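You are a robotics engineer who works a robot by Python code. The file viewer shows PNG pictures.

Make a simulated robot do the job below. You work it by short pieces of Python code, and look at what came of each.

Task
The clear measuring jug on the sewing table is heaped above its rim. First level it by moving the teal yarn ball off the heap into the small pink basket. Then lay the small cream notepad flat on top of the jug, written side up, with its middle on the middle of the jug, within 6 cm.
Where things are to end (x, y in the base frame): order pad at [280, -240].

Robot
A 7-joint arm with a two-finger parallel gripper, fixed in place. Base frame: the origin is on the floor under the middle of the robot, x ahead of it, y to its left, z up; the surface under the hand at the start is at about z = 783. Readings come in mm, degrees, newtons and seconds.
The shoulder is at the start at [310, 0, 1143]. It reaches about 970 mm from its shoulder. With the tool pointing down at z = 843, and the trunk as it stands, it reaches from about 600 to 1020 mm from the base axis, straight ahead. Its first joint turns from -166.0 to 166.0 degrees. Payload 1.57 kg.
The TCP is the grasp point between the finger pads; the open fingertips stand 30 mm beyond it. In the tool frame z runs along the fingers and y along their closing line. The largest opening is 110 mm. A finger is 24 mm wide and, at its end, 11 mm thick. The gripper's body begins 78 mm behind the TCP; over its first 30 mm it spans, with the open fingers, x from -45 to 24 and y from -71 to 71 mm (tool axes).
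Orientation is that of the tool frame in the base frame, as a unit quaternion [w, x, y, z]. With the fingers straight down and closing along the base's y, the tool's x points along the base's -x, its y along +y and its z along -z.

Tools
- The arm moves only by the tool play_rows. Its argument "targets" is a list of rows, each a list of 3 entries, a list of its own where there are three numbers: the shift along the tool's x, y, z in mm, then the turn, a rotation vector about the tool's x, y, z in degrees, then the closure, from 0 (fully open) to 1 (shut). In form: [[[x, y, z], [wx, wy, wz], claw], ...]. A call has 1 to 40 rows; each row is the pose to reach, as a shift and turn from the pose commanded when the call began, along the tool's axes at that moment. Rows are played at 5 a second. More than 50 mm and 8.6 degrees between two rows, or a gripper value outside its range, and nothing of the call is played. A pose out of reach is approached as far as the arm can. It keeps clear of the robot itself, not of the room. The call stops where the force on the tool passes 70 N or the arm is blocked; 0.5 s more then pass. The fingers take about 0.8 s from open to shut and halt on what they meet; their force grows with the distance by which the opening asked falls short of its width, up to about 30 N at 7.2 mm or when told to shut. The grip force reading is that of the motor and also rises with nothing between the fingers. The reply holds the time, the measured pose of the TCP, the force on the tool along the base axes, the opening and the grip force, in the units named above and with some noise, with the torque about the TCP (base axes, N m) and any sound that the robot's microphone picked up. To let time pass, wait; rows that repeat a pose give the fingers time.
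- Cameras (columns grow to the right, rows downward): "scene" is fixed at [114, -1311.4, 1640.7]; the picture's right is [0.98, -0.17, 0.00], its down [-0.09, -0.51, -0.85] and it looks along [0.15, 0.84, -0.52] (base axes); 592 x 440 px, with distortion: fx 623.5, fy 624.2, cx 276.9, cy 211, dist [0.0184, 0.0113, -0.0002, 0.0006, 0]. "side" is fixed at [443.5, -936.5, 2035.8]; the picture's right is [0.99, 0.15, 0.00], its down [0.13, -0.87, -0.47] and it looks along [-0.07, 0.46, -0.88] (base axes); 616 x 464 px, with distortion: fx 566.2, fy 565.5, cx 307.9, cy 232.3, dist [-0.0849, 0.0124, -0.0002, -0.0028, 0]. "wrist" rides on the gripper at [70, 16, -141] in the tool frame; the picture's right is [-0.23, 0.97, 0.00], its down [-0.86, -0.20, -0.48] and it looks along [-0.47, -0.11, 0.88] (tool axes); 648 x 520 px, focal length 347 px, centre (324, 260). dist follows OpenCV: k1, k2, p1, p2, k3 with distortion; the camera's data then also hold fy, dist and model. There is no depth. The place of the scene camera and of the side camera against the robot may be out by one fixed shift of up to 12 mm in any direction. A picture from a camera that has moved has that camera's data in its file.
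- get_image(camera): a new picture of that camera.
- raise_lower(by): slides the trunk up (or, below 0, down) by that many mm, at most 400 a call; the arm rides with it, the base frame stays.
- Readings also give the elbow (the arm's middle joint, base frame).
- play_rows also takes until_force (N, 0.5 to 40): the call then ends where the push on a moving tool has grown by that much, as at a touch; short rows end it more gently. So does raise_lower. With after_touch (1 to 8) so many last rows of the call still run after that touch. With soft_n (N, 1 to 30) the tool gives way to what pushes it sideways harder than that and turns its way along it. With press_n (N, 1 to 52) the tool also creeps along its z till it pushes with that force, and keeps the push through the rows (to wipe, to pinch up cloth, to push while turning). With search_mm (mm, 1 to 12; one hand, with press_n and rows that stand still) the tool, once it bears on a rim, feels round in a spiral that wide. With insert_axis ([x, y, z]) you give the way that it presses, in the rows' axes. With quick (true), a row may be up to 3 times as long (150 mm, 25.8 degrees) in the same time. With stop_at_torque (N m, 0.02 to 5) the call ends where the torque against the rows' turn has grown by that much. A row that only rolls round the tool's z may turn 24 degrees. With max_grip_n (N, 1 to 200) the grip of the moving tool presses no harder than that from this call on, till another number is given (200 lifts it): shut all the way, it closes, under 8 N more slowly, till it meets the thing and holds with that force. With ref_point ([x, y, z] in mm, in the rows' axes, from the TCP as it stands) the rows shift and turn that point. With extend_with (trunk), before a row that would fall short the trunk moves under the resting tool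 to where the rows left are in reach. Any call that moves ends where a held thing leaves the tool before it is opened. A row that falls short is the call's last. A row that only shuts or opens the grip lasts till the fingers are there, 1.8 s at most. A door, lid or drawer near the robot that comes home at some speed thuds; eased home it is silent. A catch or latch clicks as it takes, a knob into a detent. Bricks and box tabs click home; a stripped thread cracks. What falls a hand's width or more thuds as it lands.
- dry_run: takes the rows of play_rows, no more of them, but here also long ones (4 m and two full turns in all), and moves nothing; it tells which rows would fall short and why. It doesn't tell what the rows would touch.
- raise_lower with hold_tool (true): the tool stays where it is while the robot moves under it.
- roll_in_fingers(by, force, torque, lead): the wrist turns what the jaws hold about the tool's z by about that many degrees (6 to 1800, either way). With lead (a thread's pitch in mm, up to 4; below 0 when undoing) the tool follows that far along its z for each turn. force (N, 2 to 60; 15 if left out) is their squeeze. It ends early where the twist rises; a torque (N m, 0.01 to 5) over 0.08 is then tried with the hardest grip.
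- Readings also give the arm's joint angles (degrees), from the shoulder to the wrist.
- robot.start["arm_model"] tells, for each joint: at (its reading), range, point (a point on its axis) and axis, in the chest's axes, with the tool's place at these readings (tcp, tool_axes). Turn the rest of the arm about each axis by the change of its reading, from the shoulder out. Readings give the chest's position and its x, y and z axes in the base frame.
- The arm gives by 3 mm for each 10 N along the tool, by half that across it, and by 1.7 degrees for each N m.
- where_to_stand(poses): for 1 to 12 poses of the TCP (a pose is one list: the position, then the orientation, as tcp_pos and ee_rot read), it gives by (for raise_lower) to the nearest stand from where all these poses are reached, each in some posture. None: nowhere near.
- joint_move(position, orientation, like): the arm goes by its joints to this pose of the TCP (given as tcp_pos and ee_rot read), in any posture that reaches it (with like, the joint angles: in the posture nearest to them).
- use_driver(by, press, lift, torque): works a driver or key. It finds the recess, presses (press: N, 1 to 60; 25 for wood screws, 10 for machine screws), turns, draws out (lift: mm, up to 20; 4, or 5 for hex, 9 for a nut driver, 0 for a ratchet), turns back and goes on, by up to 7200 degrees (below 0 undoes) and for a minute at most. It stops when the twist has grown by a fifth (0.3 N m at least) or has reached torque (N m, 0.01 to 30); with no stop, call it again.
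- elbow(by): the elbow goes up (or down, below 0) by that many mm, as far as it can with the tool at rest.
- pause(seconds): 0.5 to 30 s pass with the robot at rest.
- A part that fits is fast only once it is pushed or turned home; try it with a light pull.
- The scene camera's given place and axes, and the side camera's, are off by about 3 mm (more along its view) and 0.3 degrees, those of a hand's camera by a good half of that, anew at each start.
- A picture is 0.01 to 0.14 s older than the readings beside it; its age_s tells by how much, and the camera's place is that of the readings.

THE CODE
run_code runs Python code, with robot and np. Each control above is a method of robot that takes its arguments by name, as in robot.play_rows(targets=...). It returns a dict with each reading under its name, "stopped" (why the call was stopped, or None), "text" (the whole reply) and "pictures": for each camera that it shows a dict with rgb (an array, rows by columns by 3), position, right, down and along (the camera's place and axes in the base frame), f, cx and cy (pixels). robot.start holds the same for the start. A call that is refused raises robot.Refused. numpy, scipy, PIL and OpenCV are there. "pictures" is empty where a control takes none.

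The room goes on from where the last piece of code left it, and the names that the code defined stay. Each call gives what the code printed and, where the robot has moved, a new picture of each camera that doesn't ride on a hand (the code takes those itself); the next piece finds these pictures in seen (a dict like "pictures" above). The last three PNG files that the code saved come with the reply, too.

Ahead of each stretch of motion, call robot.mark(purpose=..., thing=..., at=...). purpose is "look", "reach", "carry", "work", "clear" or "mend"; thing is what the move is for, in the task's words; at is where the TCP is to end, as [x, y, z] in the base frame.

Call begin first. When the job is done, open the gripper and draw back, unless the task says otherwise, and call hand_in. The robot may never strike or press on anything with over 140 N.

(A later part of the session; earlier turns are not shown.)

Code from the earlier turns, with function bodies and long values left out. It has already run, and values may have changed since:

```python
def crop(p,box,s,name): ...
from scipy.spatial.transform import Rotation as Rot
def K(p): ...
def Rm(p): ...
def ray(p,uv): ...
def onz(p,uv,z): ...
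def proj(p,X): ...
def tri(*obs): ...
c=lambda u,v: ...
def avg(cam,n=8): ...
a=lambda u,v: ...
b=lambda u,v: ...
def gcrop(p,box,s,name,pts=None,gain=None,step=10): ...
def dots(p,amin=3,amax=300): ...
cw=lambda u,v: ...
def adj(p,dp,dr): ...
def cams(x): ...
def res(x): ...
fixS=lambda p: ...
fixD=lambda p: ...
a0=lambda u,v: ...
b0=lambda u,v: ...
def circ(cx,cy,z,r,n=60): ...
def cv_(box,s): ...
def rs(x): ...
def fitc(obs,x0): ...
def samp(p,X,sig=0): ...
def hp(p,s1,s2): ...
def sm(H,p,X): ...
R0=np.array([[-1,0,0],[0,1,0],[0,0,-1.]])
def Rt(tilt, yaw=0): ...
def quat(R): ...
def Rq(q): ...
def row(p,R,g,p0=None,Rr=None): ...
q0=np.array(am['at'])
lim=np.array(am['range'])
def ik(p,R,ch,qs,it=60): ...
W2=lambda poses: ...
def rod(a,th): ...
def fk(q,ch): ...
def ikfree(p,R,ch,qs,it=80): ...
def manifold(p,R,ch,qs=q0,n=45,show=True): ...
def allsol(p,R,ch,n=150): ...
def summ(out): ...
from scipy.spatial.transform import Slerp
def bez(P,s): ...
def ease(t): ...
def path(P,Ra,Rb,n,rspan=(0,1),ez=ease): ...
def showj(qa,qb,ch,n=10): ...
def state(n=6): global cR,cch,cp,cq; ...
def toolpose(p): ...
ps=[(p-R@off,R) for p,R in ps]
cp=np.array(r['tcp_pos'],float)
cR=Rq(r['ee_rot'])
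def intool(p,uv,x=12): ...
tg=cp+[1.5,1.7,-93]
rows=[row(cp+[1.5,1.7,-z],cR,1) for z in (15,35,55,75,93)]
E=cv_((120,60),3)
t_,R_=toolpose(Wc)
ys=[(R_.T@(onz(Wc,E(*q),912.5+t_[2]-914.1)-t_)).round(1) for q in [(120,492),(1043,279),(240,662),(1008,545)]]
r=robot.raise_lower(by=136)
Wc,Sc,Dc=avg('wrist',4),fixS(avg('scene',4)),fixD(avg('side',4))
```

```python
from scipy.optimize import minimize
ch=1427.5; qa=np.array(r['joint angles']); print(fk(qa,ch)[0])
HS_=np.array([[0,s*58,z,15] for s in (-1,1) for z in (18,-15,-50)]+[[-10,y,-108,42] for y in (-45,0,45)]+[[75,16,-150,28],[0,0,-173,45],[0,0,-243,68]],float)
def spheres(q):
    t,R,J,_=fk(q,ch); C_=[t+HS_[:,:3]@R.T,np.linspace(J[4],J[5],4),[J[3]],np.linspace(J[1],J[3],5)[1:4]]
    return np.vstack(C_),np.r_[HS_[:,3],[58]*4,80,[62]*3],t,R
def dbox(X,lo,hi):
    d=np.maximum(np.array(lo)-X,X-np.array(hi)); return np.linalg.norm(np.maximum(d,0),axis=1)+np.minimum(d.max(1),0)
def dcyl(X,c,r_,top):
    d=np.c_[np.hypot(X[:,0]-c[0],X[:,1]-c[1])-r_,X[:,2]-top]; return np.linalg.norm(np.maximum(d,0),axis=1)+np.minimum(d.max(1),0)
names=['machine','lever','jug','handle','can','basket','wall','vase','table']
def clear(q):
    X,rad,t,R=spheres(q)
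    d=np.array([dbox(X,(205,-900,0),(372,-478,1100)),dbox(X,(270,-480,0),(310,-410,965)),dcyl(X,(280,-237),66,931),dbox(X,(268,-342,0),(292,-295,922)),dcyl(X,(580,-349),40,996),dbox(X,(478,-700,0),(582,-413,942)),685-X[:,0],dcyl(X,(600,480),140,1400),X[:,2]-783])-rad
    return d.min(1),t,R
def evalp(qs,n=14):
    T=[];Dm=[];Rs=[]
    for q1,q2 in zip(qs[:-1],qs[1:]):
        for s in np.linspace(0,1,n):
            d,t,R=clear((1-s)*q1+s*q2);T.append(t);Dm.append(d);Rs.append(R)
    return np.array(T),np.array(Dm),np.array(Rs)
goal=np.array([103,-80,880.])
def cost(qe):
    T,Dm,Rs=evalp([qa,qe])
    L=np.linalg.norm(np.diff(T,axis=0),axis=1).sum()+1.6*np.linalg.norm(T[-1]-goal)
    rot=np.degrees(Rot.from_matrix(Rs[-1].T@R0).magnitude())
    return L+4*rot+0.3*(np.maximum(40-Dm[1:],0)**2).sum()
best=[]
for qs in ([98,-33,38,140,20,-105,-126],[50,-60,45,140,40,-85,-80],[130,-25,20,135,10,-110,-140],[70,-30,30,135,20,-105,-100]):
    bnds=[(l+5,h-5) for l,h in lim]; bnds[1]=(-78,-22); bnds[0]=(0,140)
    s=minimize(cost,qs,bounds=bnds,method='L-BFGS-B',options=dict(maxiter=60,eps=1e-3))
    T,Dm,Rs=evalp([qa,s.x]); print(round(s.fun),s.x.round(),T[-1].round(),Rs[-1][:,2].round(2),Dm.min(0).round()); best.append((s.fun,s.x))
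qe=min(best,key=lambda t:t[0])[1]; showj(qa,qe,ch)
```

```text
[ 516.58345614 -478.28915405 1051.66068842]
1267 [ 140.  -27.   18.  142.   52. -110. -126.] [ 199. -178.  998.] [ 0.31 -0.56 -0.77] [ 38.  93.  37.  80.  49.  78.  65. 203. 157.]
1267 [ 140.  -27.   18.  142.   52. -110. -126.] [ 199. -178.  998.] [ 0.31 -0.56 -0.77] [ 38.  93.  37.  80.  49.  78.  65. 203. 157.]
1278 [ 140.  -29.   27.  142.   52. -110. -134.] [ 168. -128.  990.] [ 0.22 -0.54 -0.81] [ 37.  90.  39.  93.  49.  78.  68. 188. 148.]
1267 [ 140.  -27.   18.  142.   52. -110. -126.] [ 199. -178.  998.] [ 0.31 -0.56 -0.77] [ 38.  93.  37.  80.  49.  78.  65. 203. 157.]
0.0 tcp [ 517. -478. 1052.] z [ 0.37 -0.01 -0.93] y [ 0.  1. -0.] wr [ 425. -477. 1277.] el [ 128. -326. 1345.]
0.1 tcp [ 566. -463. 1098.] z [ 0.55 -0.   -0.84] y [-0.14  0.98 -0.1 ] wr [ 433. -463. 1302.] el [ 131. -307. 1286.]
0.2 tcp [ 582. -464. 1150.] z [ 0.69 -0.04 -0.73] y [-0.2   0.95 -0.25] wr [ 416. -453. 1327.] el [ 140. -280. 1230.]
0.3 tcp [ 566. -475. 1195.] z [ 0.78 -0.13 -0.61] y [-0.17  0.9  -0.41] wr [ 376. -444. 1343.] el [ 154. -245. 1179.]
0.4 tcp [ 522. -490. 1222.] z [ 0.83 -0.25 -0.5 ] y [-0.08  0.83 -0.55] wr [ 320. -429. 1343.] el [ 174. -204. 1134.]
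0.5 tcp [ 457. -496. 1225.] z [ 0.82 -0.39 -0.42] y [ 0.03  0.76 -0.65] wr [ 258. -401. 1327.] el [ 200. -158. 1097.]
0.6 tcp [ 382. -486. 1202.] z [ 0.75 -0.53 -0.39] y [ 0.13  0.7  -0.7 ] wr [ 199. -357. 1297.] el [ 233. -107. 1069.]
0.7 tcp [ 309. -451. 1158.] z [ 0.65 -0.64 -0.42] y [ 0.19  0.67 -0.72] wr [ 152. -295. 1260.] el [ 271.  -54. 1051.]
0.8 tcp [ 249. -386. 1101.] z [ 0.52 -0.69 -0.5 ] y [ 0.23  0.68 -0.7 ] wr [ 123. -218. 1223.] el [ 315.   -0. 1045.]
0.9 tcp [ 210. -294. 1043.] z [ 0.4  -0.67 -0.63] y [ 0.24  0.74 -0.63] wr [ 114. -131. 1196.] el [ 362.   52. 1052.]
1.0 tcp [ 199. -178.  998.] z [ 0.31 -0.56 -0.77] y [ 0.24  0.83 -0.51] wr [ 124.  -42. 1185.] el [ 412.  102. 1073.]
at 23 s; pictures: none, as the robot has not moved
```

```python
goal=np.array([105,-84,900.])
man=manifold(goal,R0,ch,qs=[62,-52,39,120,31,-77,-96],show=False)
res_=[]
for q1 in (60,85,110):
    qe=min(man,key=lambda t:abs(t[1][0]-q1))[1]
    def cost2(v):
        T,Dm,Rs=evalp([qa,v,qe],11)
        L=np.linalg.norm(np.diff(T,axis=0),axis=1).sum()
        rot=np.degrees(Rot.from_matrix(np.einsum('nji,njk->nik',Rs[:-1],Rs[1:])).magnitude()).sum()
        return L+2*rot+0.5*(np.linalg.norm(v-qa)+np.linalg.norm(v-qe))+0.3*(np.maximum(42-Dm[1:],0)**2).sum()
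    for v0 in ([115,0,-10,135,20,-110,-90],[120,-25,20,140,20,-108,-120]):
        bnds=[(l+5,h-5) for l,h in lim]
        s=minimize(cost2,v0,bounds=bnds,method='L-BFGS-B',options=dict(maxiter=60,eps=1e-3))
        T,Dm,Rs=evalp([qa,s.x,qe]); t,R,_,_=fk(s.x,ch)
        print(q1,round(s.fun),s.x.round(),t.round(),R[:,2].round(2),Dm.min(0).round()); res_.append((s.fun,s.x,qe))
_,qv,qe=min(res_,key=lambda t:t[0]); showj(qa,qv,ch,6);showj(qv,qe,ch,6)
```

```text
60 1368 [ 139.  -36.  -22.  139.   42. -110.  -99.] [ 467. -234. 1006.] [ 0.75 -0.28 -0.6 ] [ 39. 128.  38. 116.  32.  78.  40. 112.  56.]
60 1550 [ 124.  -32.   31.  142.   52. -110.  -95.] [ 199. -127.  979.] [ 0.32 -0.42 -0.85] [ 16.  88.  30.  78.  49.  78.  40. 145.  84.]
85 1458 [ 152.  -27.   13.  142.   50. -110. -113.] [ 176. -172.  997.] [ 0.22 -0.61 -0.77] [ 33.  98.  41.  95.  49.  78.  88. 164.  83.]
85 1461 [ 146.  -30.   18.  142.   51. -110. -114.] [ 195. -149.  985.] [ 0.26 -0.56 -0.79] [ 26.  90.  31.  83.  49.  78.  78. 157.  84.]
110 1259 [ 159.   19.  -42.  141.   44. -110.  -77.] [ 198. -423. 1187.] [ 0.21 -0.66 -0.72] [ 39. 111.  35.  92.  49.  78. 135. 198.  84.]
110 1407 [ 147.  -28.   16.  142.   52. -110. -129.] [ 195. -175.  998.] [ 0.28 -0.59 -0.75] [ 36.  91.  37.  86.  49.  78.  76. 191.  84.]
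0.0 tcp [ 517. -478. 1052.] z [ 0.37 -0.01 -0.93] y [ 0.  1. -0.] wr [ 425. -477. 1277.] el [ 128. -326. 1345.]
0.17 tcp [ 520. -466. 1084.] z [ 0.46 -0.04 -0.89] y [-0.12  0.99 -0.11] wr [ 408. -456. 1299.] el [ 108. -294. 1289.]
0.33 tcp [ 499. -471. 1123.] z [ 0.53 -0.14 -0.84] y [-0.16  0.95 -0.26] wr [ 371. -437. 1327.] el [  98. -255. 1236.]
0.5 tcp [ 451. -483. 1161.] z [ 0.55 -0.29 -0.79] y [-0.13  0.9  -0.42] wr [ 318. -413. 1352.] el [ 100. -210. 1187.]
0.67 tcp [ 378. -487. 1187.] z [ 0.5  -0.45 -0.74] y [-0.05  0.84 -0.54] wr [ 256. -378. 1367.] el [ 113. -164. 1143.]
0.83 tcp [ 288. -470. 1197.] z [ 0.38 -0.59 -0.71] y [ 0.05  0.78 -0.62] wr [ 195. -327. 1370.] el [ 139. -119. 1107.]
1.0 tcp [ 198. -423. 1187.] z [ 0.21 -0.66 -0.72] y [ 0.17  0.75 -0.64] wr [ 147. -262. 1362.] el [ 176.  -78. 1078.]
0.0 tcp [ 198. -423. 1187.] z [ 0.21 -0.66 -0.72] y [ 0.17  0.75 -0.64] wr [ 147. -262. 1362.] el [ 176.  -78. 1078.]
0.17 tcp [ 188. -419. 1157.] z [ 0.2  -0.67 -0.72] y [ 0.2   0.74 -0.64] wr [ 139. -256. 1331.] el [ 225.  -68. 1061.]
0.33 tcp [ 177. -396. 1107.] z [ 0.18 -0.63 -0.75] y [ 0.21  0.77 -0.6 ] wr [ 133. -243. 1290.] el [ 269.  -44. 1050.]
0.5 tcp [ 168. -352. 1044.] z [ 0.16 -0.54 -0.82] y [ 0.19  0.84 -0.51] wr [ 130. -220. 1245.] el [ 306.   -8. 1045.]
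0.67 tcp [ 157. -283.  980.] z [ 0.12 -0.41 -0.91] y [ 0.15  0.91 -0.39] wr [ 126. -185. 1200.] el [ 333.   39. 1047.]
0.83 tcp [ 138. -192.  928.] z [ 0.07 -0.22 -0.97] y [ 0.09  0.97 -0.21] wr [ 119. -138. 1164.] el [ 346.   92. 1058.]
1.0 tcp [105. -84. 900.] z [ 0. -0. -1.] y [ 0.  1. -0.] wr [ 105.  -84. 1143.] el [ 344.  149. 1076.]
at 23 s; pictures: none, as the robot has not moved
```

```python
import time
def costN(v,qe,n=8):
    qs=[qa,*v.reshape(-1,7),qe]
    T,Dm,Rs=evalp(qs,n)
    L=np.linalg.norm(np.diff(T,axis=0),axis=1).sum()
    tr=np.einsum('nij,nij->n',Rs[:-1],Rs[1:]); rot=np.degrees(np.sqrt(np.maximum(3-tr,0)+1e-6)).sum()
    return L+1.5*rot+0.5*np.linalg.norm(np.diff(qs,axis=0),axis=1).sum()+0.3*(np.maximum(42-Dm[1:],0)**2).sum()
qe=min(man,key=lambda t:abs(t[1][0]-105))[1]
t0=time.time();res_=[]
bn=[(l+4,h-4) for l,h in lim]
for v0 in ([140,15,-40,120,35,-110,-70],[130,-10,-15,130,25,-110,-100],[130,30,-50,115,45,-108,-50],[130,25,-45,120,40,-110,-55, 130,-20,5,138,20,-110,-125]):
    s=minimize(costN,np.array(v0,float),args=(qe,),bounds=bn*(len(v0)//7),method='L-BFGS-B',options=dict(maxiter=45,eps=1e-3))
    qs=[qa,*s.x.reshape(-1,7),qe];T,Dm,Rs=evalp(qs)
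    print(round(s.fun),s.x.round(),[fk(q,ch)[0].round() for q in qs[1:-1]],Dm.min(0).round(),'len',np.linalg.norm(np.diff(T,axis=0),axis=1).sum().round(),round(time.time()-t0)); res_.append((s.fun,qs))
qs=res_[-1][1]
for x,y in zip(qs[:-1],qs[1:]): showj(x,y,ch,4)
```

```text
1280 [ 144.  -26.    9.  143.   35. -111. -119.] [array([ 187., -179.,  976.])] [  6.  70.  20.  73.  49.  78.  77. 191.  84.] len 948.0 3
1268 [ 160.   -1.  -20.  143.   45. -111. -109.] [array([ 148., -344., 1126.])] [ 39. 132.  35. 105.  49.  78. 115. 196.  84.] len 938.0 5
1251 [ 157.   53.  -75.  143.   58. -102.  -31.] [array([ 338., -406., 1193.])] [  6.  76.  21.  65.  49.  78. 146. 196.  84.] len 955.0 7
1026 [ 160.   16.  -59.  137.   55. -111.  -77.  117.  -19.   22.  143.   38. -111. -127.] [array([ 346., -391., 1133.]), array([ 181., -231., 1007.])] [ 38.  99.  32.  75.  42.  78. 138. 196.  84.] len 733.0 13
0.0 tcp [ 517. -478. 1052.] z [ 0.37 -0.01 -0.93] y [ 0.  1. -0.] wr [ 425. -477. 1277.] el [ 128. -326. 1345.]
0.25 tcp [ 513. -436. 1069.] z [ 0.48  0.02 -0.88] y [-0.18  0.98 -0.07] wr [ 397. -441. 1283.] el [ 103. -271. 1254.]
0.5 tcp [ 484. -423. 1101.] z [ 0.56 -0.06 -0.83] y [-0.24  0.94 -0.23] wr [ 347. -408. 1302.] el [ 107. -203. 1174.]
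0.75 tcp [ 423. -417. 1127.] z [ 0.59 -0.21 -0.78] y [-0.19  0.9  -0.39] wr [ 281. -365. 1317.] el [ 142. -133. 1110.]
1.0 tcp [ 346. -391. 1133.] z [ 0.54 -0.37 -0.76] y [-0.09  0.87 -0.48] wr [ 216. -302. 1318.] el [ 205.  -72. 1067.]
0.0 tcp [ 346. -391. 1133.] z [ 0.54 -0.37 -0.76] y [-0.09  0.87 -0.48] wr [ 216. -302. 1318.] el [ 205.  -72. 1067.]
0.25 tcp [ 319. -399. 1138.] z [ 0.53 -0.5  -0.69] y [-0.03  0.8  -0.6 ] wr [ 191. -279. 1306.] el [ 256.  -59. 1053.]
0.5 tcp [ 281. -377. 1108.] z [ 0.46 -0.56 -0.69] y [ 0.    0.78 -0.63] wr [ 169. -241. 1275.] el [ 299.  -25. 1046.]
0.75 tcp [ 236. -321. 1056.] z [ 0.36 -0.54 -0.76] y [-0.01  0.81 -0.58] wr [ 149. -189. 1241.] el [ 328.   26. 1046.]
1.0 tcp [ 181. -231. 1007.] z [ 0.21 -0.44 -0.87] y [-0.08  0.88 -0.46] wr [ 129. -124. 1219.] el [ 339.   89. 1056.]
0.0 tcp [ 181. -231. 1007.] z [ 0.21 -0.44 -0.87] y [-0.08  0.88 -0.46] wr [ 129. -124. 1219.] el [ 339.   89. 1056.]
0.25 tcp [ 163. -201.  974.] z [ 0.16 -0.35 -0.92] y [-0.06  0.93 -0.36] wr [ 124. -117. 1199.] el [ 340.  106. 1061.]
0.5 tcp [ 145. -166.  945.] z [ 0.11 -0.24 -0.96] y [-0.03  0.97 -0.24] wr [ 118. -108. 1179.] el [ 340.  124. 1067.]
0.75 tcp [ 126. -127.  920.] z [ 0.06 -0.12 -0.99] y [-0.02  0.99 -0.12] wr [ 112.  -97. 1160.] el [ 338.  142. 1073.]
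1.0 tcp [105. -84. 900.] z [ 0. -0. -1.] y [ 0.  1. -0.] wr [ 105.  -84. 1143.] el [ 334.  160. 1080.]
at 23 s; pictures: none, as the robot has not moved
```

```python
bn=[(l+7,h-6) for l,h in lim]
def costM(v):
    return costN(v,qe,10)+0.5*max(0,1030-fk(v[7:],ch)[0][2])**2
s=minimize(costM,np.r_[qs[1],qs[2]],bounds=bn*2,method='L-BFGS-B',options=dict(maxiter=60,eps=1e-3))
qs=[qa,*s.x.reshape(-1,7),qe];T,Dm,Rs=evalp(qs,30)
print(s.x.round(),Dm.min(0).round(),np.linalg.norm(np.diff(T,axis=0),axis=1).sum().round())
for x,y in zip(qs[:-1],qs[1:]): showj(x,y,ch,4)
def jm(q):
    t,R,_,_=fk(q,ch)
    return robot.joint_move(position=[float(v) for v in t],orientation=quat(R),like=[float(v) for v in q])
if Dm.min()>28:
    robot.mark(purpose='reach',thing='small cream notepad',at=[103.,-80.,815.])
    r=jm(qs[1]);print(r['text'])
```

```text
[ 158.   15.  -58.  139.   46. -108.  -75.  113.  -17.   29.  141.   49. -108. -124.] [ 39.  98.  41.  83.  41.  78. 133. 196.  84.] 754.0
0.0 tcp [ 517. -478. 1052.] z [ 0.37 -0.01 -0.93] y [ 0.  1. -0.] wr [ 425. -477. 1277.] el [ 128. -326. 1345.]
0.25 tcp [ 518. -442. 1071.] z [ 0.48 -0.01 -0.88] y [-0.17  0.98 -0.11] wr [ 402. -439. 1284.] el [ 106. -273. 1253.]
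0.5 tcp [ 489. -438. 1106.] z [ 0.56 -0.13 -0.82] y [-0.21  0.93 -0.3 ] wr [ 354. -405. 1305.] el [ 112. -206. 1173.]
0.75 tcp [ 422. -439. 1134.] z [ 0.55 -0.32 -0.77] y [-0.13  0.88 -0.46] wr [ 288. -362. 1321.] el [ 147. -136. 1109.]
1.0 tcp [ 333. -415. 1139.] z [ 0.45 -0.48 -0.76] y [ 0.    0.84 -0.54] wr [ 225. -298. 1322.] el [ 210.  -74. 1066.]
0.0 tcp [ 333. -415. 1139.] z [ 0.45 -0.48 -0.76] y [ 0.    0.84 -0.54] wr [ 225. -298. 1322.] el [ 210.  -74. 1066.]
0.25 tcp [ 308. -415. 1145.] z [ 0.48 -0.56 -0.67] y [ 0.04  0.78 -0.62] wr [ 193. -278. 1308.] el [ 257.  -61. 1054.]
0.5 tcp [ 274. -389. 1118.] z [ 0.46 -0.61 -0.65] y [ 0.07  0.75 -0.65] wr [ 163. -241. 1276.] el [ 295.  -27. 1046.]
0.75 tcp [ 232. -335. 1072.] z [ 0.4  -0.6  -0.69] y [ 0.06  0.77 -0.64] wr [ 136. -188. 1241.] el [ 319.   23. 1046.]
1.0 tcp [ 180. -255. 1030.] z [ 0.29 -0.55 -0.78] y [-0.02  0.82 -0.58] wr [ 109. -121. 1220.] el [ 325.   83. 1054.]
0.0 tcp [ 180. -255. 1030.] z [ 0.29 -0.55 -0.78] y [-0.02  0.82 -0.58] wr [ 109. -121. 1220.] el [ 325.   83. 1054.]
0.25 tcp [ 161. -222.  988.] z [ 0.22 -0.44 -0.87] y [-0.01  0.89 -0.45] wr [ 108. -115. 1200.] el [ 329.  102. 1059.]
0.5 tcp [ 143. -182.  952.] z [ 0.15 -0.31 -0.94] y [-0.01  0.95 -0.31] wr [ 107. -107. 1180.] el [ 332.  121. 1065.]
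0.75 tcp [ 124. -135.  922.] z [ 0.07 -0.16 -0.98] y [-0.    0.99 -0.16] wr [ 106.  -96. 1161.] el [ 334.  141. 1072.]
1.0 tcp [105. -84. 900.] z [ 0. -0. -1.] y [ 0.  1. -0.] wr [ 105.  -84. 1143.] el [ 334.  160. 1080.]
time_s: 25.1
tcp_pos: [331.9, -413.8, 1138.5]
ee_rot: [0.221, -0.061, 0.934, -0.273]
force: [0.3, -0.1, -0.2]
moment: [0.02, -0.01, 0.02]
width: 99.7
gripper_force: 0.0
joint angles: [162.8, 98.6, -116.8, 138.9, 43.3, -31.7, -8.2]
elbow: [-42.7, -145.4, 1467.4]
trunk travel left (down, up): [-604.0, 6.0]
chest position: [309.5, -0.3, 1429.6]
chest axes: [[1.0, 0.0, 0.0], [0.0, 1.0, 0.0004], [0.0, -0.0004, 1.0]]
at 25 s; pictures: scene, side
```

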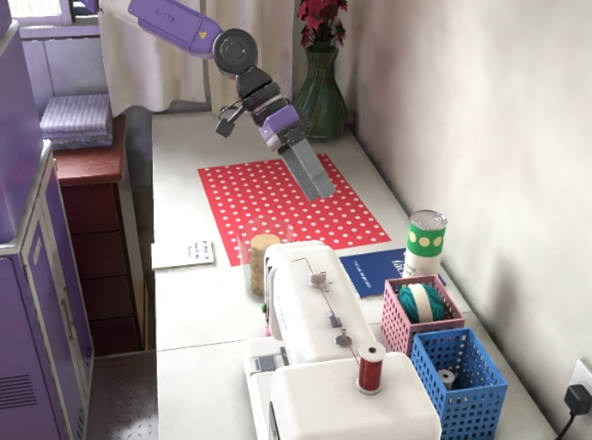

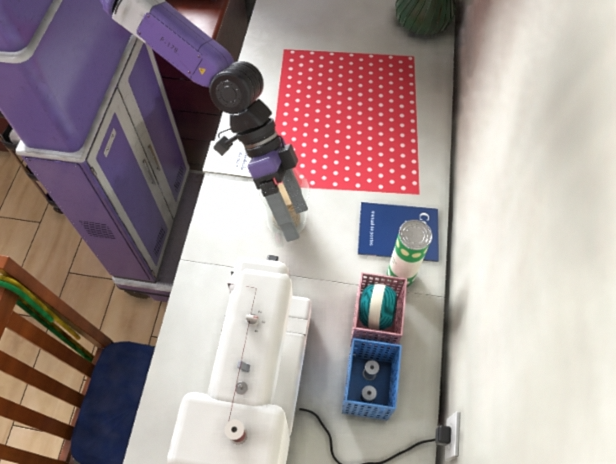

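```python
qn=np.array(r['joint angles']); cp=np.array(r['tcp_pos'],float);cR=Rq(r['ee_rot'])
for q4 in (2,5,10,15,20,30):
    q=q0.copy();q[3]=q4;t,R,J,Ax=fk(q,ch);print(q4,np.linalg.norm(J[5]-J[1]).round(1),end='; ')
print()
t0=time.time()
for q6 in (-100,-108,-114):
    o=[]
    for q7 in (-165,-135,-105,-75,-45,-15,15,45,90):
        q=np.array([90,80,0,12,0,q6,q7],float);t,R,J,_=fk(q,ch)
        o.append(W2([(t,R)]).split(':')[1].strip())
    print(q6,o,round(time.time()-t0))
for m,q,el in manifold(cp,cR,ch,qs=qn,n=60,show=False)[::3]: print(round(m),q.round(),el.round())
```

```text
2 721.1; 5 722.6; 10 723.8; 15 723.7; 20 722.2; 30 715.2; 
-100 ['None', 'None', 'None', 'None', 'None', 'None', 'None', 'None', 'None'] 1
-108 ['None', 'None', 'None', 'None', 'None', 'None', 'None', 'None', 'None'] 3
-114 ['None', 'None', 'None', 'None', 'None', 'None', 'None', 'None', 'None'] 4
0 [ 141.  124. -142.  139.  -22.  -23.   73.] [  64. -227. 1614.]
3 [ 145.  121. -138.  139.  -12.  -22.   60.] [  42. -215. 1598.]
6 [ 149.  118. -134.  139.   -1.  -21.   47.] [  24. -204. 1582.]
8 [ 152.  114. -130.  139.   10.  -21.   34.] [   8. -193. 1564.]
8 [ 155.  111. -126.  139.   21.  -23.   21.] [  -8. -180. 1543.]
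6 [ 158.  106. -123.  139.   31.  -25.    8.] [ -24. -167. 1516.]
2 [ 162.  101. -118.  139.   41.  -29.   -4.] [ -39. -150. 1482.]
6 [ 156.   14.  -54.  139.   46. -109.  -77.] [ 219.  -74. 1063.]
3 [ 144.   11.  -41.  139.   44. -112.  -80.] [ 241.  -79. 1060.]
1 [ 132.   10.  -28.  139.   42. -114.  -82.] [ 257.  -84. 1058.]
at 25 s; pictures: scene, side
```

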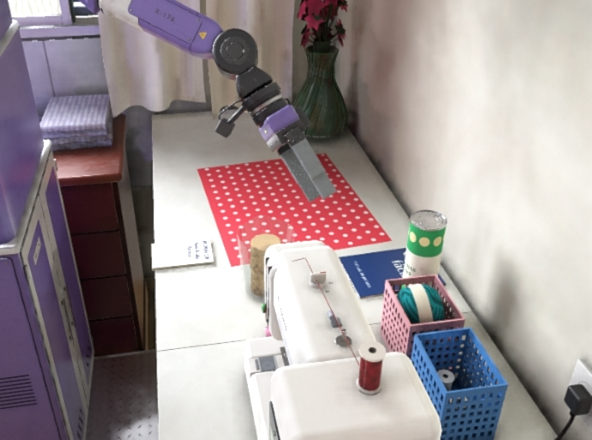

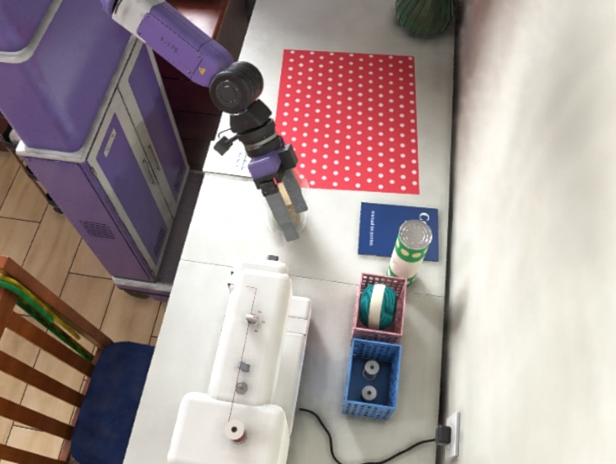

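```python
t0=time.time()
for q6 in (-60,-90,-100,-108,-113):
    o=[]
    for q7 in (-165,-135,-105,-75,-45,-15,15,45,90):
        q=np.array([90,55,0,45,0,q6,q7],float);t,R,J,_=fk(q,ch)
        u=(J[5]-J[1]);u/=np.linalg.norm(u); ang=np.degrees(np.arccos(u@R[:,2]))
        if ang<abs(q6):
            q[4]=180;t,R,J,_=fk(q,ch);ang=np.degrees(np.arccos(u@R[:,2]))
        o.append(W2([(t,R)]).split(':')[1].strip())
    print(q6,q[4],round(ang),o,round(time.time()-t0))
```

```text
-60 180.0 84 ['-100.0', '-100.0', '-100.0', '-100.0', '-100.0', '-100.0', '-100.0', '-100.0', '-100.0'] 1
-90 180.0 114 ['-100.0', '-100.0', '-100.0', '-100.0', '-100.0', '-100.0', '-100.0', '-100.0', '-100.0'] 3
-100 180.0 124 ['-100.0', '-100.0', '-100.0', '-100.0', '-100.0', '-100.0', '-100.0', '-100.0', '-100.0'] 4
-108 180.0 132 ['-100.0', '-100.0', '-100.0', '-100.0', '-100.0', '-100.0', '-100.0', '-100.0', '-100.0'] 6
-113 180.0 137 ['-100.0', '-100.0', '-100.0', '-100.0', '-100.0', '-100.0', '-100.0', '-100.0', '-100.0'] 7
at 25 s; pictures: scene, side
```

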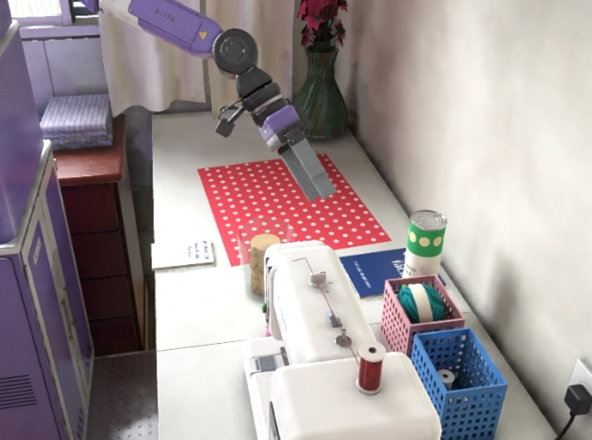

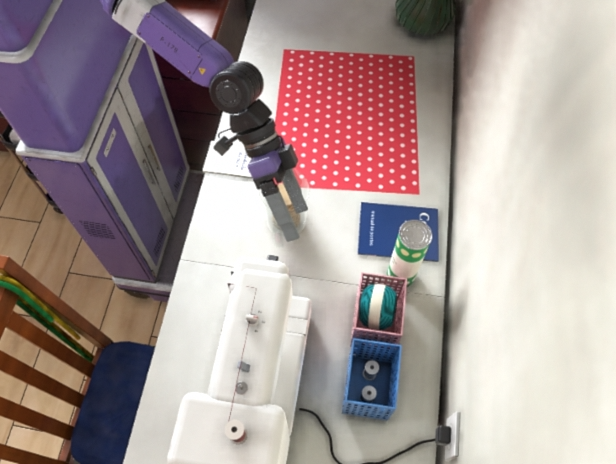

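```python
def dr(poses): return robot.dry_run(targets=[row(p,R,0.09) for p,R in poses])['text']
def code(t): return 'ok' if 'every row' in t else 'alt' if 'another posture' in t else 'trunk' if 'trunk moved' in t else 'no'
t0=time.time()
for q6 in (-90,-108,-113):
    o=[]
    for q7 in (-165,-135,-105,-75,-45,-15,45,90):
        q=np.array([90,55,0,45,180,q6,q7],float);t,R,J,_=fk(q,ch)
        o.append(code(dr([(t,R)])))
    print(q6,o,round(time.time()-t0))
for p in ([103,-80,815],[103,-80,900],[103,-80,980],[130,-200,1000],[200,-260,1000],[280,-240,1000],[280,-240,962]):
    print(p,dr([(p,R0)]))
```

```text
-90 ['alt', 'alt', 'alt', 'alt', 'alt', 'alt', 'alt', 'ok'] 9
-108 ['alt', 'alt', 'alt', 'alt', 'alt', 'alt', 'alt', 'ok'] 18
-113 ['alt', 'alt', 'alt', 'alt', 'alt', 'alt', 'alt', 'alt'] 28
[103, -80, 815] would fall short: row 1 (row 1: joint 1, 3 at its end (1 is at the shoulder); short by 305.0 mm and 25.0 degrees; another posture of the arm reaches the last pose; with extend_with the robot looks for a place from which the rows are in reach)
[103, -80, 900] would fall short: row 1 (row 1: the arm would meet the robot's body; short by 391.0 mm and 34.0 degrees; another posture of the arm reaches the last pose; with extend_with the robot looks for a place from which the rows are in reach)
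[103, -80, 980] would fall short: row 1 (row 1: the arm would meet the robot's body; short by 385.0 mm and 36.0 degrees; another posture of the arm reaches the last pose; with extend_with the robot looks for a place from which the rows are in reach)
[130, -200, 1000] would fall short: row 1 (row 1: the arm would meet the robot's body; short by 266.0 mm and 34.0 degrees; another posture of the arm reaches the last pose; with extend_with the robot looks for a place from which the rows are in reach)
[200, -260, 1000] every row is in reach
[280, -240, 1000] every row is in reach
[280, -240, 962] every row is in reach
at 25 s; pictures: scene, side
```

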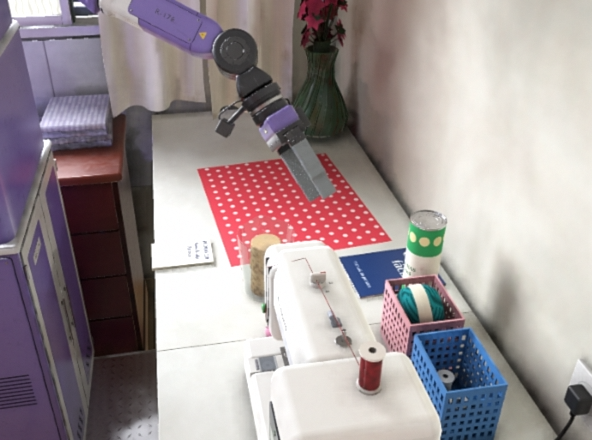

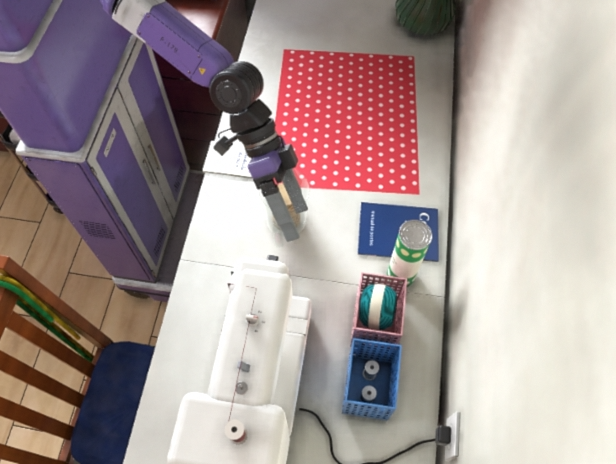

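```python
def simrows(q,ps,chh,sub=3,show=False):
    t,R,_,_=fk(q,chh);out=[]
    for p2,R2 in ps:
        sl=Slerp([0,1],Rot.from_matrix([R,R2]))
        for k in range(1,sub+1):
            q,e=ik(t+(np.array(p2)-t)*k/sub,sl(k/sub).as_matrix(),chh,q,20)
        t,R=np.array(p2,float),R2; out.append((q.copy(),e))
        if show: print(np.round(p2),q.round(),'el',fk(q,chh)[2][3].round(),'err',round(e*300,1),'clr',clear(q)[0].min().round(),names[clear(q)[0].argmin()])
    return out
print('carry sim',simrows(np.array([109.0,91.3,-132.5,107.8,117.3,-105.5,32.7]),ps,1291.6)[-1][0].round(),'seen [125.5,85.3,-95,105.6,92,-65.6,-21.3]')
def Rz_(zv):
    zv=np.array(zv,float);zv/=np.linalg.norm(zv);ax=np.cross([0,0,-1],zv);s=np.linalg.norm(ax)
    return (rod(ax/s,np.arctan2(s,-zv[2])) if s>1e-9 else np.eye(3))@R0
for p1,z1 in [([325,-410,1120],[0.1,-0.48,-0.87]),([310,-410,1130],[0.03,-0.5,-0.86]),([310,-420,1140],[0.03,-0.55,-0.83]),([320,-400,1090],[0.03,-0.42,-0.9])]:
    R1=Rz_(z1);print(p1,'wrist',(np.array(p1)-243*R1[:,2]).round())
    o=simrows(qn,[(p1,R1)],ch,sub=6,show=True)
    for m,q,el in manifold(p1,R1,ch,qs=o[-1][0],n=60,show=False)[::4]: print('    ',round(m),q.round(),el.round(),clear(q)[0].min().round())
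```

```text
carry sim [125.  85. -96. 106.  92. -65. -21.] seen [125.5,85.3,-95,105.6,92,-65.6,-21.3]
[325, -410, 1120] wrist [ 301. -293. 1332.]
[ 325 -410 1120] [ 150.   98. -115.  142.   43.  -62.    6.] el [  -3. -218. 1466.] err 0.0 clr 18.0 machine
     1 [ 130.  123. -138.  142.   27.  -41.   42.] [ 112. -270. 1614.] 18.0
     5 [ 139.  115. -128.  142.   35.  -48.   27.] [  60. -254. 1569.] 18.0
     5 [ 147.  104. -119.  142.   41.  -57.   13.] [  14. -231. 1505.] 18.0
     5 [ 154.   88. -109.  142.   44.  -70.   -3.] [ -18. -196. 1401.] 18.0
     5 [ 159.   73. -102.  142.   44.  -82.  -16.] [ -14. -166. 1309.] 18.0
     3 [161.  58. -96. 142.  41. -94. -28.] [  18. -138. 1222.] 18.0
     2 [ 162.   43.  -89.  142.   36. -104.  -41.] [  74. -116. 1150.] 18.0
     3 [ 160.   29.  -80.  142.   28. -112.  -54.] [ 143. -102. 1099.] 18.0
[310, -410, 1130] wrist [ 303. -288. 1340.]
[ 310 -410 1130] [ 150.  100. -115.  143.   43.  -66.    7.] el [  -1. -219. 1479.] err 0.0 clr 29.0 machine
     0 [ 132.  124. -136.  143.   31.  -46.   38.] [ 108. -264. 1619.] 29.0
     4 [ 141.  115. -126.  143.   38.  -53.   24.] [  54. -248. 1569.] 29.0
     4 [ 148.  103. -117.  143.   42.  -63.   11.] [   8. -225. 1499.] 29.0
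     4 [ 155.   86. -107.  143.   44.  -77.   -5.] [ -20. -191. 1390.] 29.0
     4 [ 159.   71. -100.  143.   42.  -89.  -18.] [ -11. -163. 1297.] 29.0
     3 [ 161.   56.  -93.  143.   38. -100.  -30.] [  25. -138. 1212.] 29.0
     3 [ 161.   41.  -86.  143.   32. -109.  -44.] [  83. -118. 1143.] 29.0
[310, -420, 1140] wrist [ 303. -286. 1342.]
[ 310 -420 1140] [ 151.   99. -114.  144.   40.  -67.    8.] el [  -4. -215. 1473.] err 0.0 clr 42.0 machine
     0 [ 133.  124. -135.  144.   28.  -49.   39.] [ 103. -261. 1617.] 42.0
     3 [ 142.  114. -125.  144.   35.  -56.   25.] [  49. -244. 1565.] 42.0
     3 [ 149.  102. -116.  144.   39.  -65.   11.] [   4. -222. 1493.] 42.0
     3 [ 156.   85. -106.  144.   41.  -78.   -6.] [ -21. -188. 1383.] 42.0
     3 [159.  70. -99. 144.  39. -89. -19.] [ -10. -160. 1290.] 42.0
     3 [161.  55. -93. 144.  35. -99. -32.] [  29. -136. 1206.] 42.0
     3 [ 161.   40.  -85.  144.   29. -108.  -46.] [  89. -117. 1138.] 42.0
     1 [ 157.   27.  -75.  144.   21. -114.  -60.] [ 158. -105. 1093.] 42.0
[320, -400, 1090] wrist [ 313. -297. 1310.]
[ 320 -400 1090] [ 147.   97. -119.  140.   44.  -65.    7.] el [  10. -237. 1455.] err 0.0 clr 3.0 machine
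     1 [ 122.  123. -146.  140.   30.  -41.   45.] [ 149. -297. 1609.] 3.0
     7 [ 132.  116. -135.  140.   37.  -48.   30.] [  93. -282. 1569.] 3.0
     7 [ 141.  106. -125.  140.   42.  -57.   17.] [  40. -259. 1511.] 3.0
     7 [ 150.   90. -115.  140.   45.  -71.    1.] [  -3. -221. 1413.] 3.0
     7 [ 155.   76. -107.  140.   44.  -83.  -12.] [  -9. -186. 1324.] 3.0
     5 [ 159.   61. -101.  140.   40.  -94.  -24.] [  14. -151. 1237.] 3.0
     2 [ 162.   46.  -95.  140.   34. -104.  -37.] [  62. -121. 1162.] 3.0
     2 [ 162.   32.  -88.  140.   26. -112.  -52.] [ 128.  -98. 1106.] 3.0
at 25 s; pictures: none, as the robot has not moved
```

```python
goal=np.array([104,-82,885.])
def v6(t,R): return np.r_[t,Rot.from_matrix(R@R0.T).as_rotvec(degrees=True)]
def p6(v): return v[:3],Rot.from_rotvec(v[3:],degrees=True).as_matrix()@R0
def step(q,p,R,it=2):
    for _ in range(it):
        t,Rc,J,Ax=fk(q,ch); E_=R@Rc.T; e=np.r_[(p-t)/300,0.5*np.array([E_[2,1]-E_[1,2],E_[0,2]-E_[2,0],E_[1,0]-E_[0,1]])]
        Jm=np.vstack([np.cross(Ax,t-J).T/300,Ax.T]); q=q+np.degrees(Jm.T@np.linalg.solve(Jm@Jm.T+1e-6*np.eye(6),e))
    return q
def q1max(q):
    J=fk(q,ch)[2];w=J[5]-J[1];e=J[3]-J[1];D=np.linalg.norm(w)
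    ca=np.arccos(w@e/D/np.linalg.norm(e)); return -np.degrees(np.arctan2(w[1],w[0]))+np.degrees(np.arcsin(min(1,np.sin(ca)/(np.hypot(w[0],w[1])/D))))
print(q1max(np.array([150,100,-115,143,43,-66,7.])))
def build(x,n=18,ez=lambda t:t):
    qL=x[:7];t,R,_,_=fk(qL,ch);sc=np.array([4,4,4,1,1,1.])
    Pp=[v6(t,R),x[7:13]*sc,x[13:19]*sc,v6(goal+[0,-8,30],R0),v6(goal,R0)]
    return qL,[bez(Pp,ez(k/n)) for k in range(n+1)]
def costR(x,rep=False):
    qL,V=build(x);V=np.array(V);q=qL;Q=[q]
    for v in V[1:]: q=step(q,*p6(v));Q.append(q)
    Q=np.array(Q);Dm=np.array([clear(q)[0] for q in Q]); mg=np.minimum(Q-lim[:,0],lim[:,1]-Q)
    VV=np.vstack([v6(cp,cR),V]);dV=np.diff(VV,axis=0)
    L=np.sqrt((dV[:,:3]**2).sum(1)+1).sum()+1.5*np.sqrt((dV[:,3:]**2).sum(1)+.1).sum()+0.02*(np.diff(Q,axis=0)**2).sum()
    if rep:
        for v,q,d in zip(V,Q,Dm): print(v.round(),q.round(),fk(q,ch)[2][3].round(),d.min().round(),names[d.argmin()])
        print('q1max',q1max(qL))
    return L+0.3*(np.maximum(42-Dm,0)**2).sum()+6*(np.maximum(7-mg,0)**2).sum()+10*max(0,q1max(qL)-156)**2
x0=np.r_[[150,25,-65,137,35,-108,-60],np.array([260,-440,1160])/4,[-38,-18,0],np.array([140,-300,1000])/4,[-25,-5,0]]
t0=time.time();s=minimize(costR,x0,method='L-BFGS-B',options=dict(maxiter=70,eps=1e-3));xr=s.x;print(s.fun,time.time()-t0);costR(xr,True)
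```

```text
154.3289515658876
714.3407383240445 20.399221420288086
[ 343. -448. 1135.  -39.  -10.   10.] [ 121.    9.  -29.  140.   18. -108.  -89.] [ 278.  -88. 1057.] 42.0 machine
[ 315. -436. 1138.  -40.  -15.   12.] [ 127.    7.  -24.  140.   30. -108.  -95.] [ 274.  -73. 1054.] 48.0 machine
[ 289. -421. 1134.  -42.  -19.   13.] [ 131.    4.  -20.  140.   38. -107. -101.] [ 277.  -57. 1051.] 46.0 machine
[ 266. -404. 1123.  -43.  -20.   13.] [ 135.    1.  -17.  140.   42. -107. -107.] [ 285.  -39. 1048.] 41.0 machine
[ 245. -384. 1108.  -43.  -20.   13.] [ 138.   -2.  -14.  140.   45. -108. -112.] [ 298.  -22. 1046.] 41.0 machine
[ 226. -362. 1089.  -43.  -18.   12.] [ 141.   -6.  -11.  140.   45. -108. -118.] [ 314.   -5. 1045.] 51.0 machine
[ 208. -338. 1068.  -42.  -16.   11.] [ 143.   -9.   -8.  140.   44. -108. -124.] [ 331.   10. 1046.] 72.0 machine
[ 192. -312. 1047.  -40.  -14.   10.] [ 145.  -12.   -5.  140.   42. -108. -129.] [ 349.   24. 1048.] 56.0 jug
[ 178. -286. 1024.  -38.  -11.    8.] [ 146.  -15.   -3.  140.   39. -108. -134.] [ 365.   35. 1050.] 42.0 jug
[ 165. -259. 1003.  -34.   -8.    7.] [ 147.  -18.   -0.  140.   36. -107. -138.] [ 379.   46. 1054.] 42.0 jug
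[ 153. -231.  982.  -30.   -6.    6.] [ 147.  -20.    2.  140.   32. -107. -142.] [ 389.   54. 1057.] 56.0 jug
[ 142. -204.  963.  -26.   -4.    4.] [ 147.  -22.    4.  139.   27. -106. -144.] [ 397.   61. 1060.] 66.0 jug
[ 133. -178.  947.  -21.   -2.    3.] [ 146.  -23.    6.  138.   23. -106. -146.] [ 402.   66. 1062.] 65.0 jug
[ 124. -154.  932.  -16.   -1.    2.] [ 146.  -23.    7.  137.   18. -106. -148.] [ 404.   70. 1063.] 74.0 jug
[ 117. -132.  919.  -11.   -0.    1.] [ 145.  -24.    8.  136.   14. -107. -149.] [ 404.   73. 1064.] 86.0 jug
[ 112. -113.  908.   -7.    0.    1.] [ 144.  -23.    9.  134.   10. -107. -150.] [ 402.   74. 1063.] 85.0 table
[108. -97. 899.  -3.   0.   0.] [ 143.  -23.   10.  133.    7. -108. -150.] [ 399.   75. 1063.] 80.0 table
[105. -87. 892.  -1.   0.   0.] [ 143.  -23.   10.  131.    5. -108. -151.] [ 398.   76. 1063.] 75.0 table
[104. -82. 885.   0.   0.   0.] [ 143.  -23.   11.  130.    4. -107. -151.] [ 398.   76. 1063.] 69.0 table
q1max 156.3387414920818
at 25 s; pictures: none, as the robot has not moved
```

```python
p1,R1,_,_=fk(xr[:7],ch)
ps1=path([cp,p1],cR,R1,5)
o=simrows(qn,ps1,ch,show=True)
mm=manifold(p1,R1,ch,qs=o[-1][0],n=60,show=False)
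for m,q,el in mm[::4]: print('    ',round(m),q.round(),el.round(),clear(q)[0].min().round())
rows=[row(p,R,0) for p,R in ps1]; d=robot.dry_run(targets=rows)['text'];print(d)
if 'every row' in d:
    robot.mark(purpose='reach',thing='small cream notepad',at=[103.,-80.,815.])
    r=robot.play_rows(targets=rows);print(r['text'])
    try:
        r=robot.elbow(by=float(max(-400,1060-r['elbow'][2])));print(r['text'])
    except robot.Refused as e: print('refused',e)
```

```text
[ 334. -419. 1138.] [ 162.   98. -116.  139.   41.  -35.   -7.] el [ -41. -151. 1462.] err 0.0 clr 41.0 machine
[ 336. -427. 1137.] [ 160.   96. -115.  140.   38.  -41.   -5.] el [ -35. -164. 1455.] err 0.0 clr 42.0 machine
[ 339. -435. 1136.] [ 157.   96. -115.  140.   36.  -47.   -4.] el [ -28. -180. 1449.] err 0.0 clr 42.0 machine
[ 341. -443. 1135.] [ 154.   95. -115.  140.   33.  -53.   -2.] el [ -19. -196. 1445.] err 0.0 clr 42.0 machine
[ 343. -448. 1135.] [ 152.   95. -115.  140.   32.  -56.   -2.] el [ -12. -207. 1443.] err 0.0 clr 42.0 machine
     1 [ 130.  123. -141.  140.    8.  -42.   47.] [ 111. -273. 1609.] 42.0
     7 [ 139.  115. -131.  140.   17.  -44.   30.] [  62. -256. 1569.] 42.0
     7 [ 146.  106. -123.  140.   25.  -49.   14.] [  19. -234. 1514.] 42.0
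     7 [ 154.   91. -113.  140.   33.  -58.   -6.] [ -17. -199. 1423.] 42.0
     5 [ 159.   78. -106.  140.   36.  -67.  -20.] [ -22. -168. 1337.] 42.0
     2 [162.  63. -99. 140.  37. -77. -34.] [   1. -139. 1249.] 42.0
     0 [164.  48. -92. 140.  35. -87. -48.] [  51. -114. 1170.] 42.0
     2 [162.  29. -81. 140.  29. -98. -65.] [ 139.  -94. 1099.] 42.0
     7 [ 154.   18.  -68.  140.   24. -104.  -77.] [ 206.  -88. 1070.] 42.0
     7 [ 141.   12.  -51.  140.   21. -107.  -84.] [ 249.  -87. 1060.] 42.0
     7 [ 125.    9.  -34.  140.   18. -108.  -88.] [ 273.  -88. 1057.] 42.0
     6 [ 109.    8.  -17.  140.   17. -109.  -91.] [ 290.  -88. 1056.] 42.0
     5 [  93.    8.    1.  140.   15. -110.  -94.] [ 305.  -89. 1056.] 42.0
     5 [  77.    8.   18.  140.   14. -110.  -97.] [ 319.  -90. 1056.] 42.0
     4 [  61.   10.   35.  140.   12. -111. -100.] [ 337.  -92. 1057.] 42.0
     3 [  45.   12.   53.  140.    9. -112. -104.] [ 362.  -95. 1061.] 42.0
     2 [  32.   19.   69.  140.    4. -113. -113.] [ 405. -101. 1071.] 42.0
     2 [  25.   29.   81.  140.   -4. -113. -126.] [ 469. -115. 1099.] 42.0
every row is in reach
time_s: 26.5
tcp_pos: [342.4, -451.3, 1135.4]
ee_rot: [0.086, -0.088, 0.937, -0.327]
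force: [0.2, 0.5, 0.4]
moment: [0.02, 0.01, -0.02]
width: 109.7
gripper_force: 0.0
joint angles: [152.6, 95.1, -114.6, 139.6, 32.5, -55.2, -2.2]
elbow: [-12.8, -205.7, 1446.4]
joints allow a turn about the tool's z of: [250.0, -30.0]
trunk travel left (down, up): [-604.0, 6.0]
chest position: [309.5, -0.5, 1429.6]
chest axes: [[1.0, 0.0, 0.0], [0.0, 1.0, 0.0006], [0.0, -0.0006, 1.0]]
time_s: 29.8
tcp_pos: [342.7, -451.2, 1135.1]
ee_rot: [0.083, -0.088, 0.937, -0.329]
force: [-0.7, -0.7, 0.7]
moment: [0.01, 0.01, -0.03]
width: 109.7
gripper_force: 0.0
joint angles: [144.5, 13.6, -55.4, 139.6, 21.8, -106.2, -82.7]
elbow: [237.1, -90.1, 1060.3]
trunk travel left (down, up): [-604.0, 6.0]
chest position: [309.8, -0.2, 1429.9]
chest axes: [[1.0, 0.0, -0.0002], [0.0, 1.0, 0.0003], [0.0002, -0.0003, 1.0]]
at 30 s; pictures: scene, side
```

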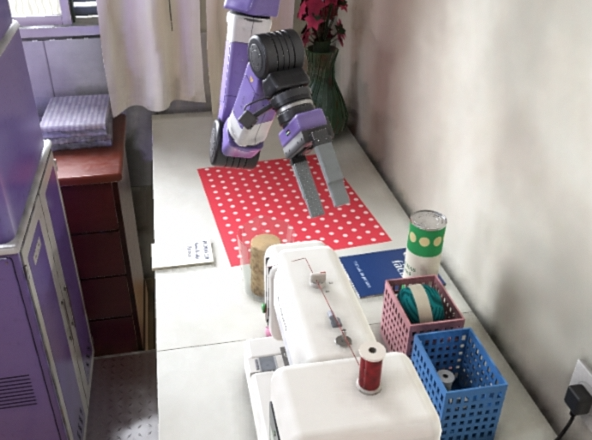

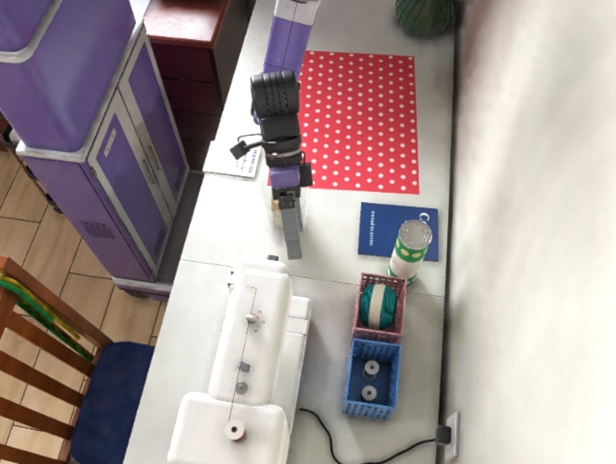

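```python
qn=np.array(r['joint angles']); cp=np.array(r['tcp_pos'],float);cR=Rq(r['ee_rot']); ch=1429.7
print(fk(qn,ch)[0],cp)
sc=np.array([4,4,4,1,1,1.]);tn,Rn,_,_=fk(qn,ch)
def build2(x,n=18,ez=lambda t:t,st=None):
    Pp=[v6(tn,Rn) if st is None else st]+[v*sc for v in x.reshape(-1,6)]+[v6(goal,R0)]
    return np.array([bez(Pp,ez(k/n)) for k in range(n+1)])
def costR2(x,rep=False):
    V=build2(x);q=qn;Q=[q]
    for v in V[1:]: q=step(q,*p6(v));Q.append(q)
    Q=np.array(Q);Dm=np.array([clear(q)[0] for q in Q]); mg=np.minimum(Q-lim[:,0],lim[:,1]-Q); dV=np.diff(V,axis=0)
    L=np.sqrt((dV[:,:3]**2).sum(1)+1).sum()+1.5*np.sqrt((dV[:,3:]**2).sum(1)+.1).sum()+0.02*(np.diff(Q,axis=0)**2).sum()+0.005*(dV[:,:3]**2).sum()
    if rep:
        for v,q,d in zip(V,Q,Dm): print(v.round(),q.round(),fk(q,ch)[2][3].round(),d.min().round(),names[d.argmin()])
    return L+0.3*(np.maximum(42-Dm[1:],0)**2).sum()+6*(np.maximum(6-mg,0)**2).sum()+1.0*max(0,Q[-1,0]-120)
x0=np.r_[xr[7:19],v6(goal+[0,-30,40],R0)/sc]
s=minimize(costR2,x0,method='L-BFGS-B',options=dict(maxiter=70,eps=1e-3));x2=s.x;print(s.fun);costR2(x2,True)
V=build2(x2,24,ease,v6(cp,cR)); rows=[row(*p6(v),0) for v in V[1:]]
print(robot.dry_run(targets=rows+[row([103,-80,815],R0,0)])['text'])
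carry=[(bez([[103,-80,815],[103,-80,900],[90,-180,1000],[180,-260,1010],[280,-240,985]],s_),R0) for s_ in np.linspace(0,1,13)[1:]]
print(robot.dry_run(targets=rows+[row([103,-80,815],R0,0)]+[row(p,R,0) for p,R in carry])['text'])
```

```text
[ 341.5387608  -449.2608864  1137.40065918] [ 342.7 -451.2 1135.1]
849.4104574378124
[ 342. -449. 1137.  -38.  -10.   10.] [ 144.   14.  -55.  140.   22. -106.  -83.] [ 238.  -89. 1065.] 45.0 machine
[ 342. -449. 1135.  -45.  -19.    1.] [150.   2. -53. 141.  24. -96. -85.] [ 293.  -44. 1050.] 42.0 machine
[ 337. -445. 1131.  -51.  -24.   -4.] [154.  -8. -49. 141.  27. -89. -92.] [ 349.  -13. 1049.] 41.0 machine
[ 328. -437. 1125.  -55.  -27.   -6.] [ 157.  -15.  -44.  141.   32.  -85. -100.] [ 389.    6. 1055.] 45.0 machine
[ 316. -426. 1119.  -58.  -27.   -5.] [ 157.  -20.  -39.  141.   37.  -83. -108.] [ 412.   17. 1061.] 42.0 machine
[ 301. -412. 1110.  -60.  -26.   -3.] [ 158.  -22.  -34.  141.   42.  -83. -116.] [ 424.   24. 1065.] 40.0 machine
[ 284. -396. 1100.  -61.  -23.   -0.] [ 158.  -23.  -29.  141.   45.  -85. -123.] [ 428.   29. 1067.] 42.0 machine
[ 265. -378. 1089.  -60.  -20.    3.] [ 158.  -24.  -25.  141.   47.  -88. -129.] [ 428.   31. 1067.] 49.0 machine
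[ 245. -358. 1076.  -58.  -17.    6.] [ 158.  -24.  -20.  141.   47.  -91. -134.] [ 426.   33. 1066.] 61.0 machine
[ 225. -337. 1061.  -55.  -13.    8.] [ 158.  -23.  -17.  141.   46.  -94. -139.] [ 423.   34. 1065.] 63.0 jug
[ 205. -315. 1045.  -51.  -10.   10.] [ 158.  -23.  -13.  141.   44.  -97. -143.] [ 419.   35. 1064.] 49.0 jug
[ 185. -291. 1027.  -46.   -7.   10.] [ 158.  -22.  -10.  141.   41. -100. -146.] [ 415.   36. 1063.] 40.0 jug
[ 167. -266. 1008.  -40.   -5.   10.] [ 158.  -22.   -8.  141.   36. -102. -148.] [ 411.   36. 1062.] 43.0 jug
[ 150. -240.  989.  -34.   -3.    9.] [ 157.  -21.   -6.  140.   31. -105. -149.] [ 407.   37. 1061.] 59.0 jug
[ 135. -213.  968.  -27.   -2.    7.] [ 157.  -21.   -4.  139.   25. -107. -150.] [ 404.   38. 1061.] 75.0 jug
[ 123. -183.  947.  -20.   -1.    4.] [ 156.  -21.   -3.  137.   19. -108. -151.] [ 402.   39. 1060.] 74.0 jug
[ 113. -152.  926.  -13.   -1.    2.] [ 155.  -21.   -1.  135.   12. -109. -152.] [ 401.   42. 1060.] 85.0 jug
[ 107. -118.  905.   -6.   -1.    0.] [ 155.  -21.    1.  132.    6. -109. -153.] [ 403.   46. 1061.] 83.0 table
[104. -82. 885.   0.   0.   0.] [ 154.  -23.    3.  130.    1. -107. -156.] [ 410.   52. 1064.] 69.0 table
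every row is in reach
every row is in reach
at 30 s; pictures: scene, side
```

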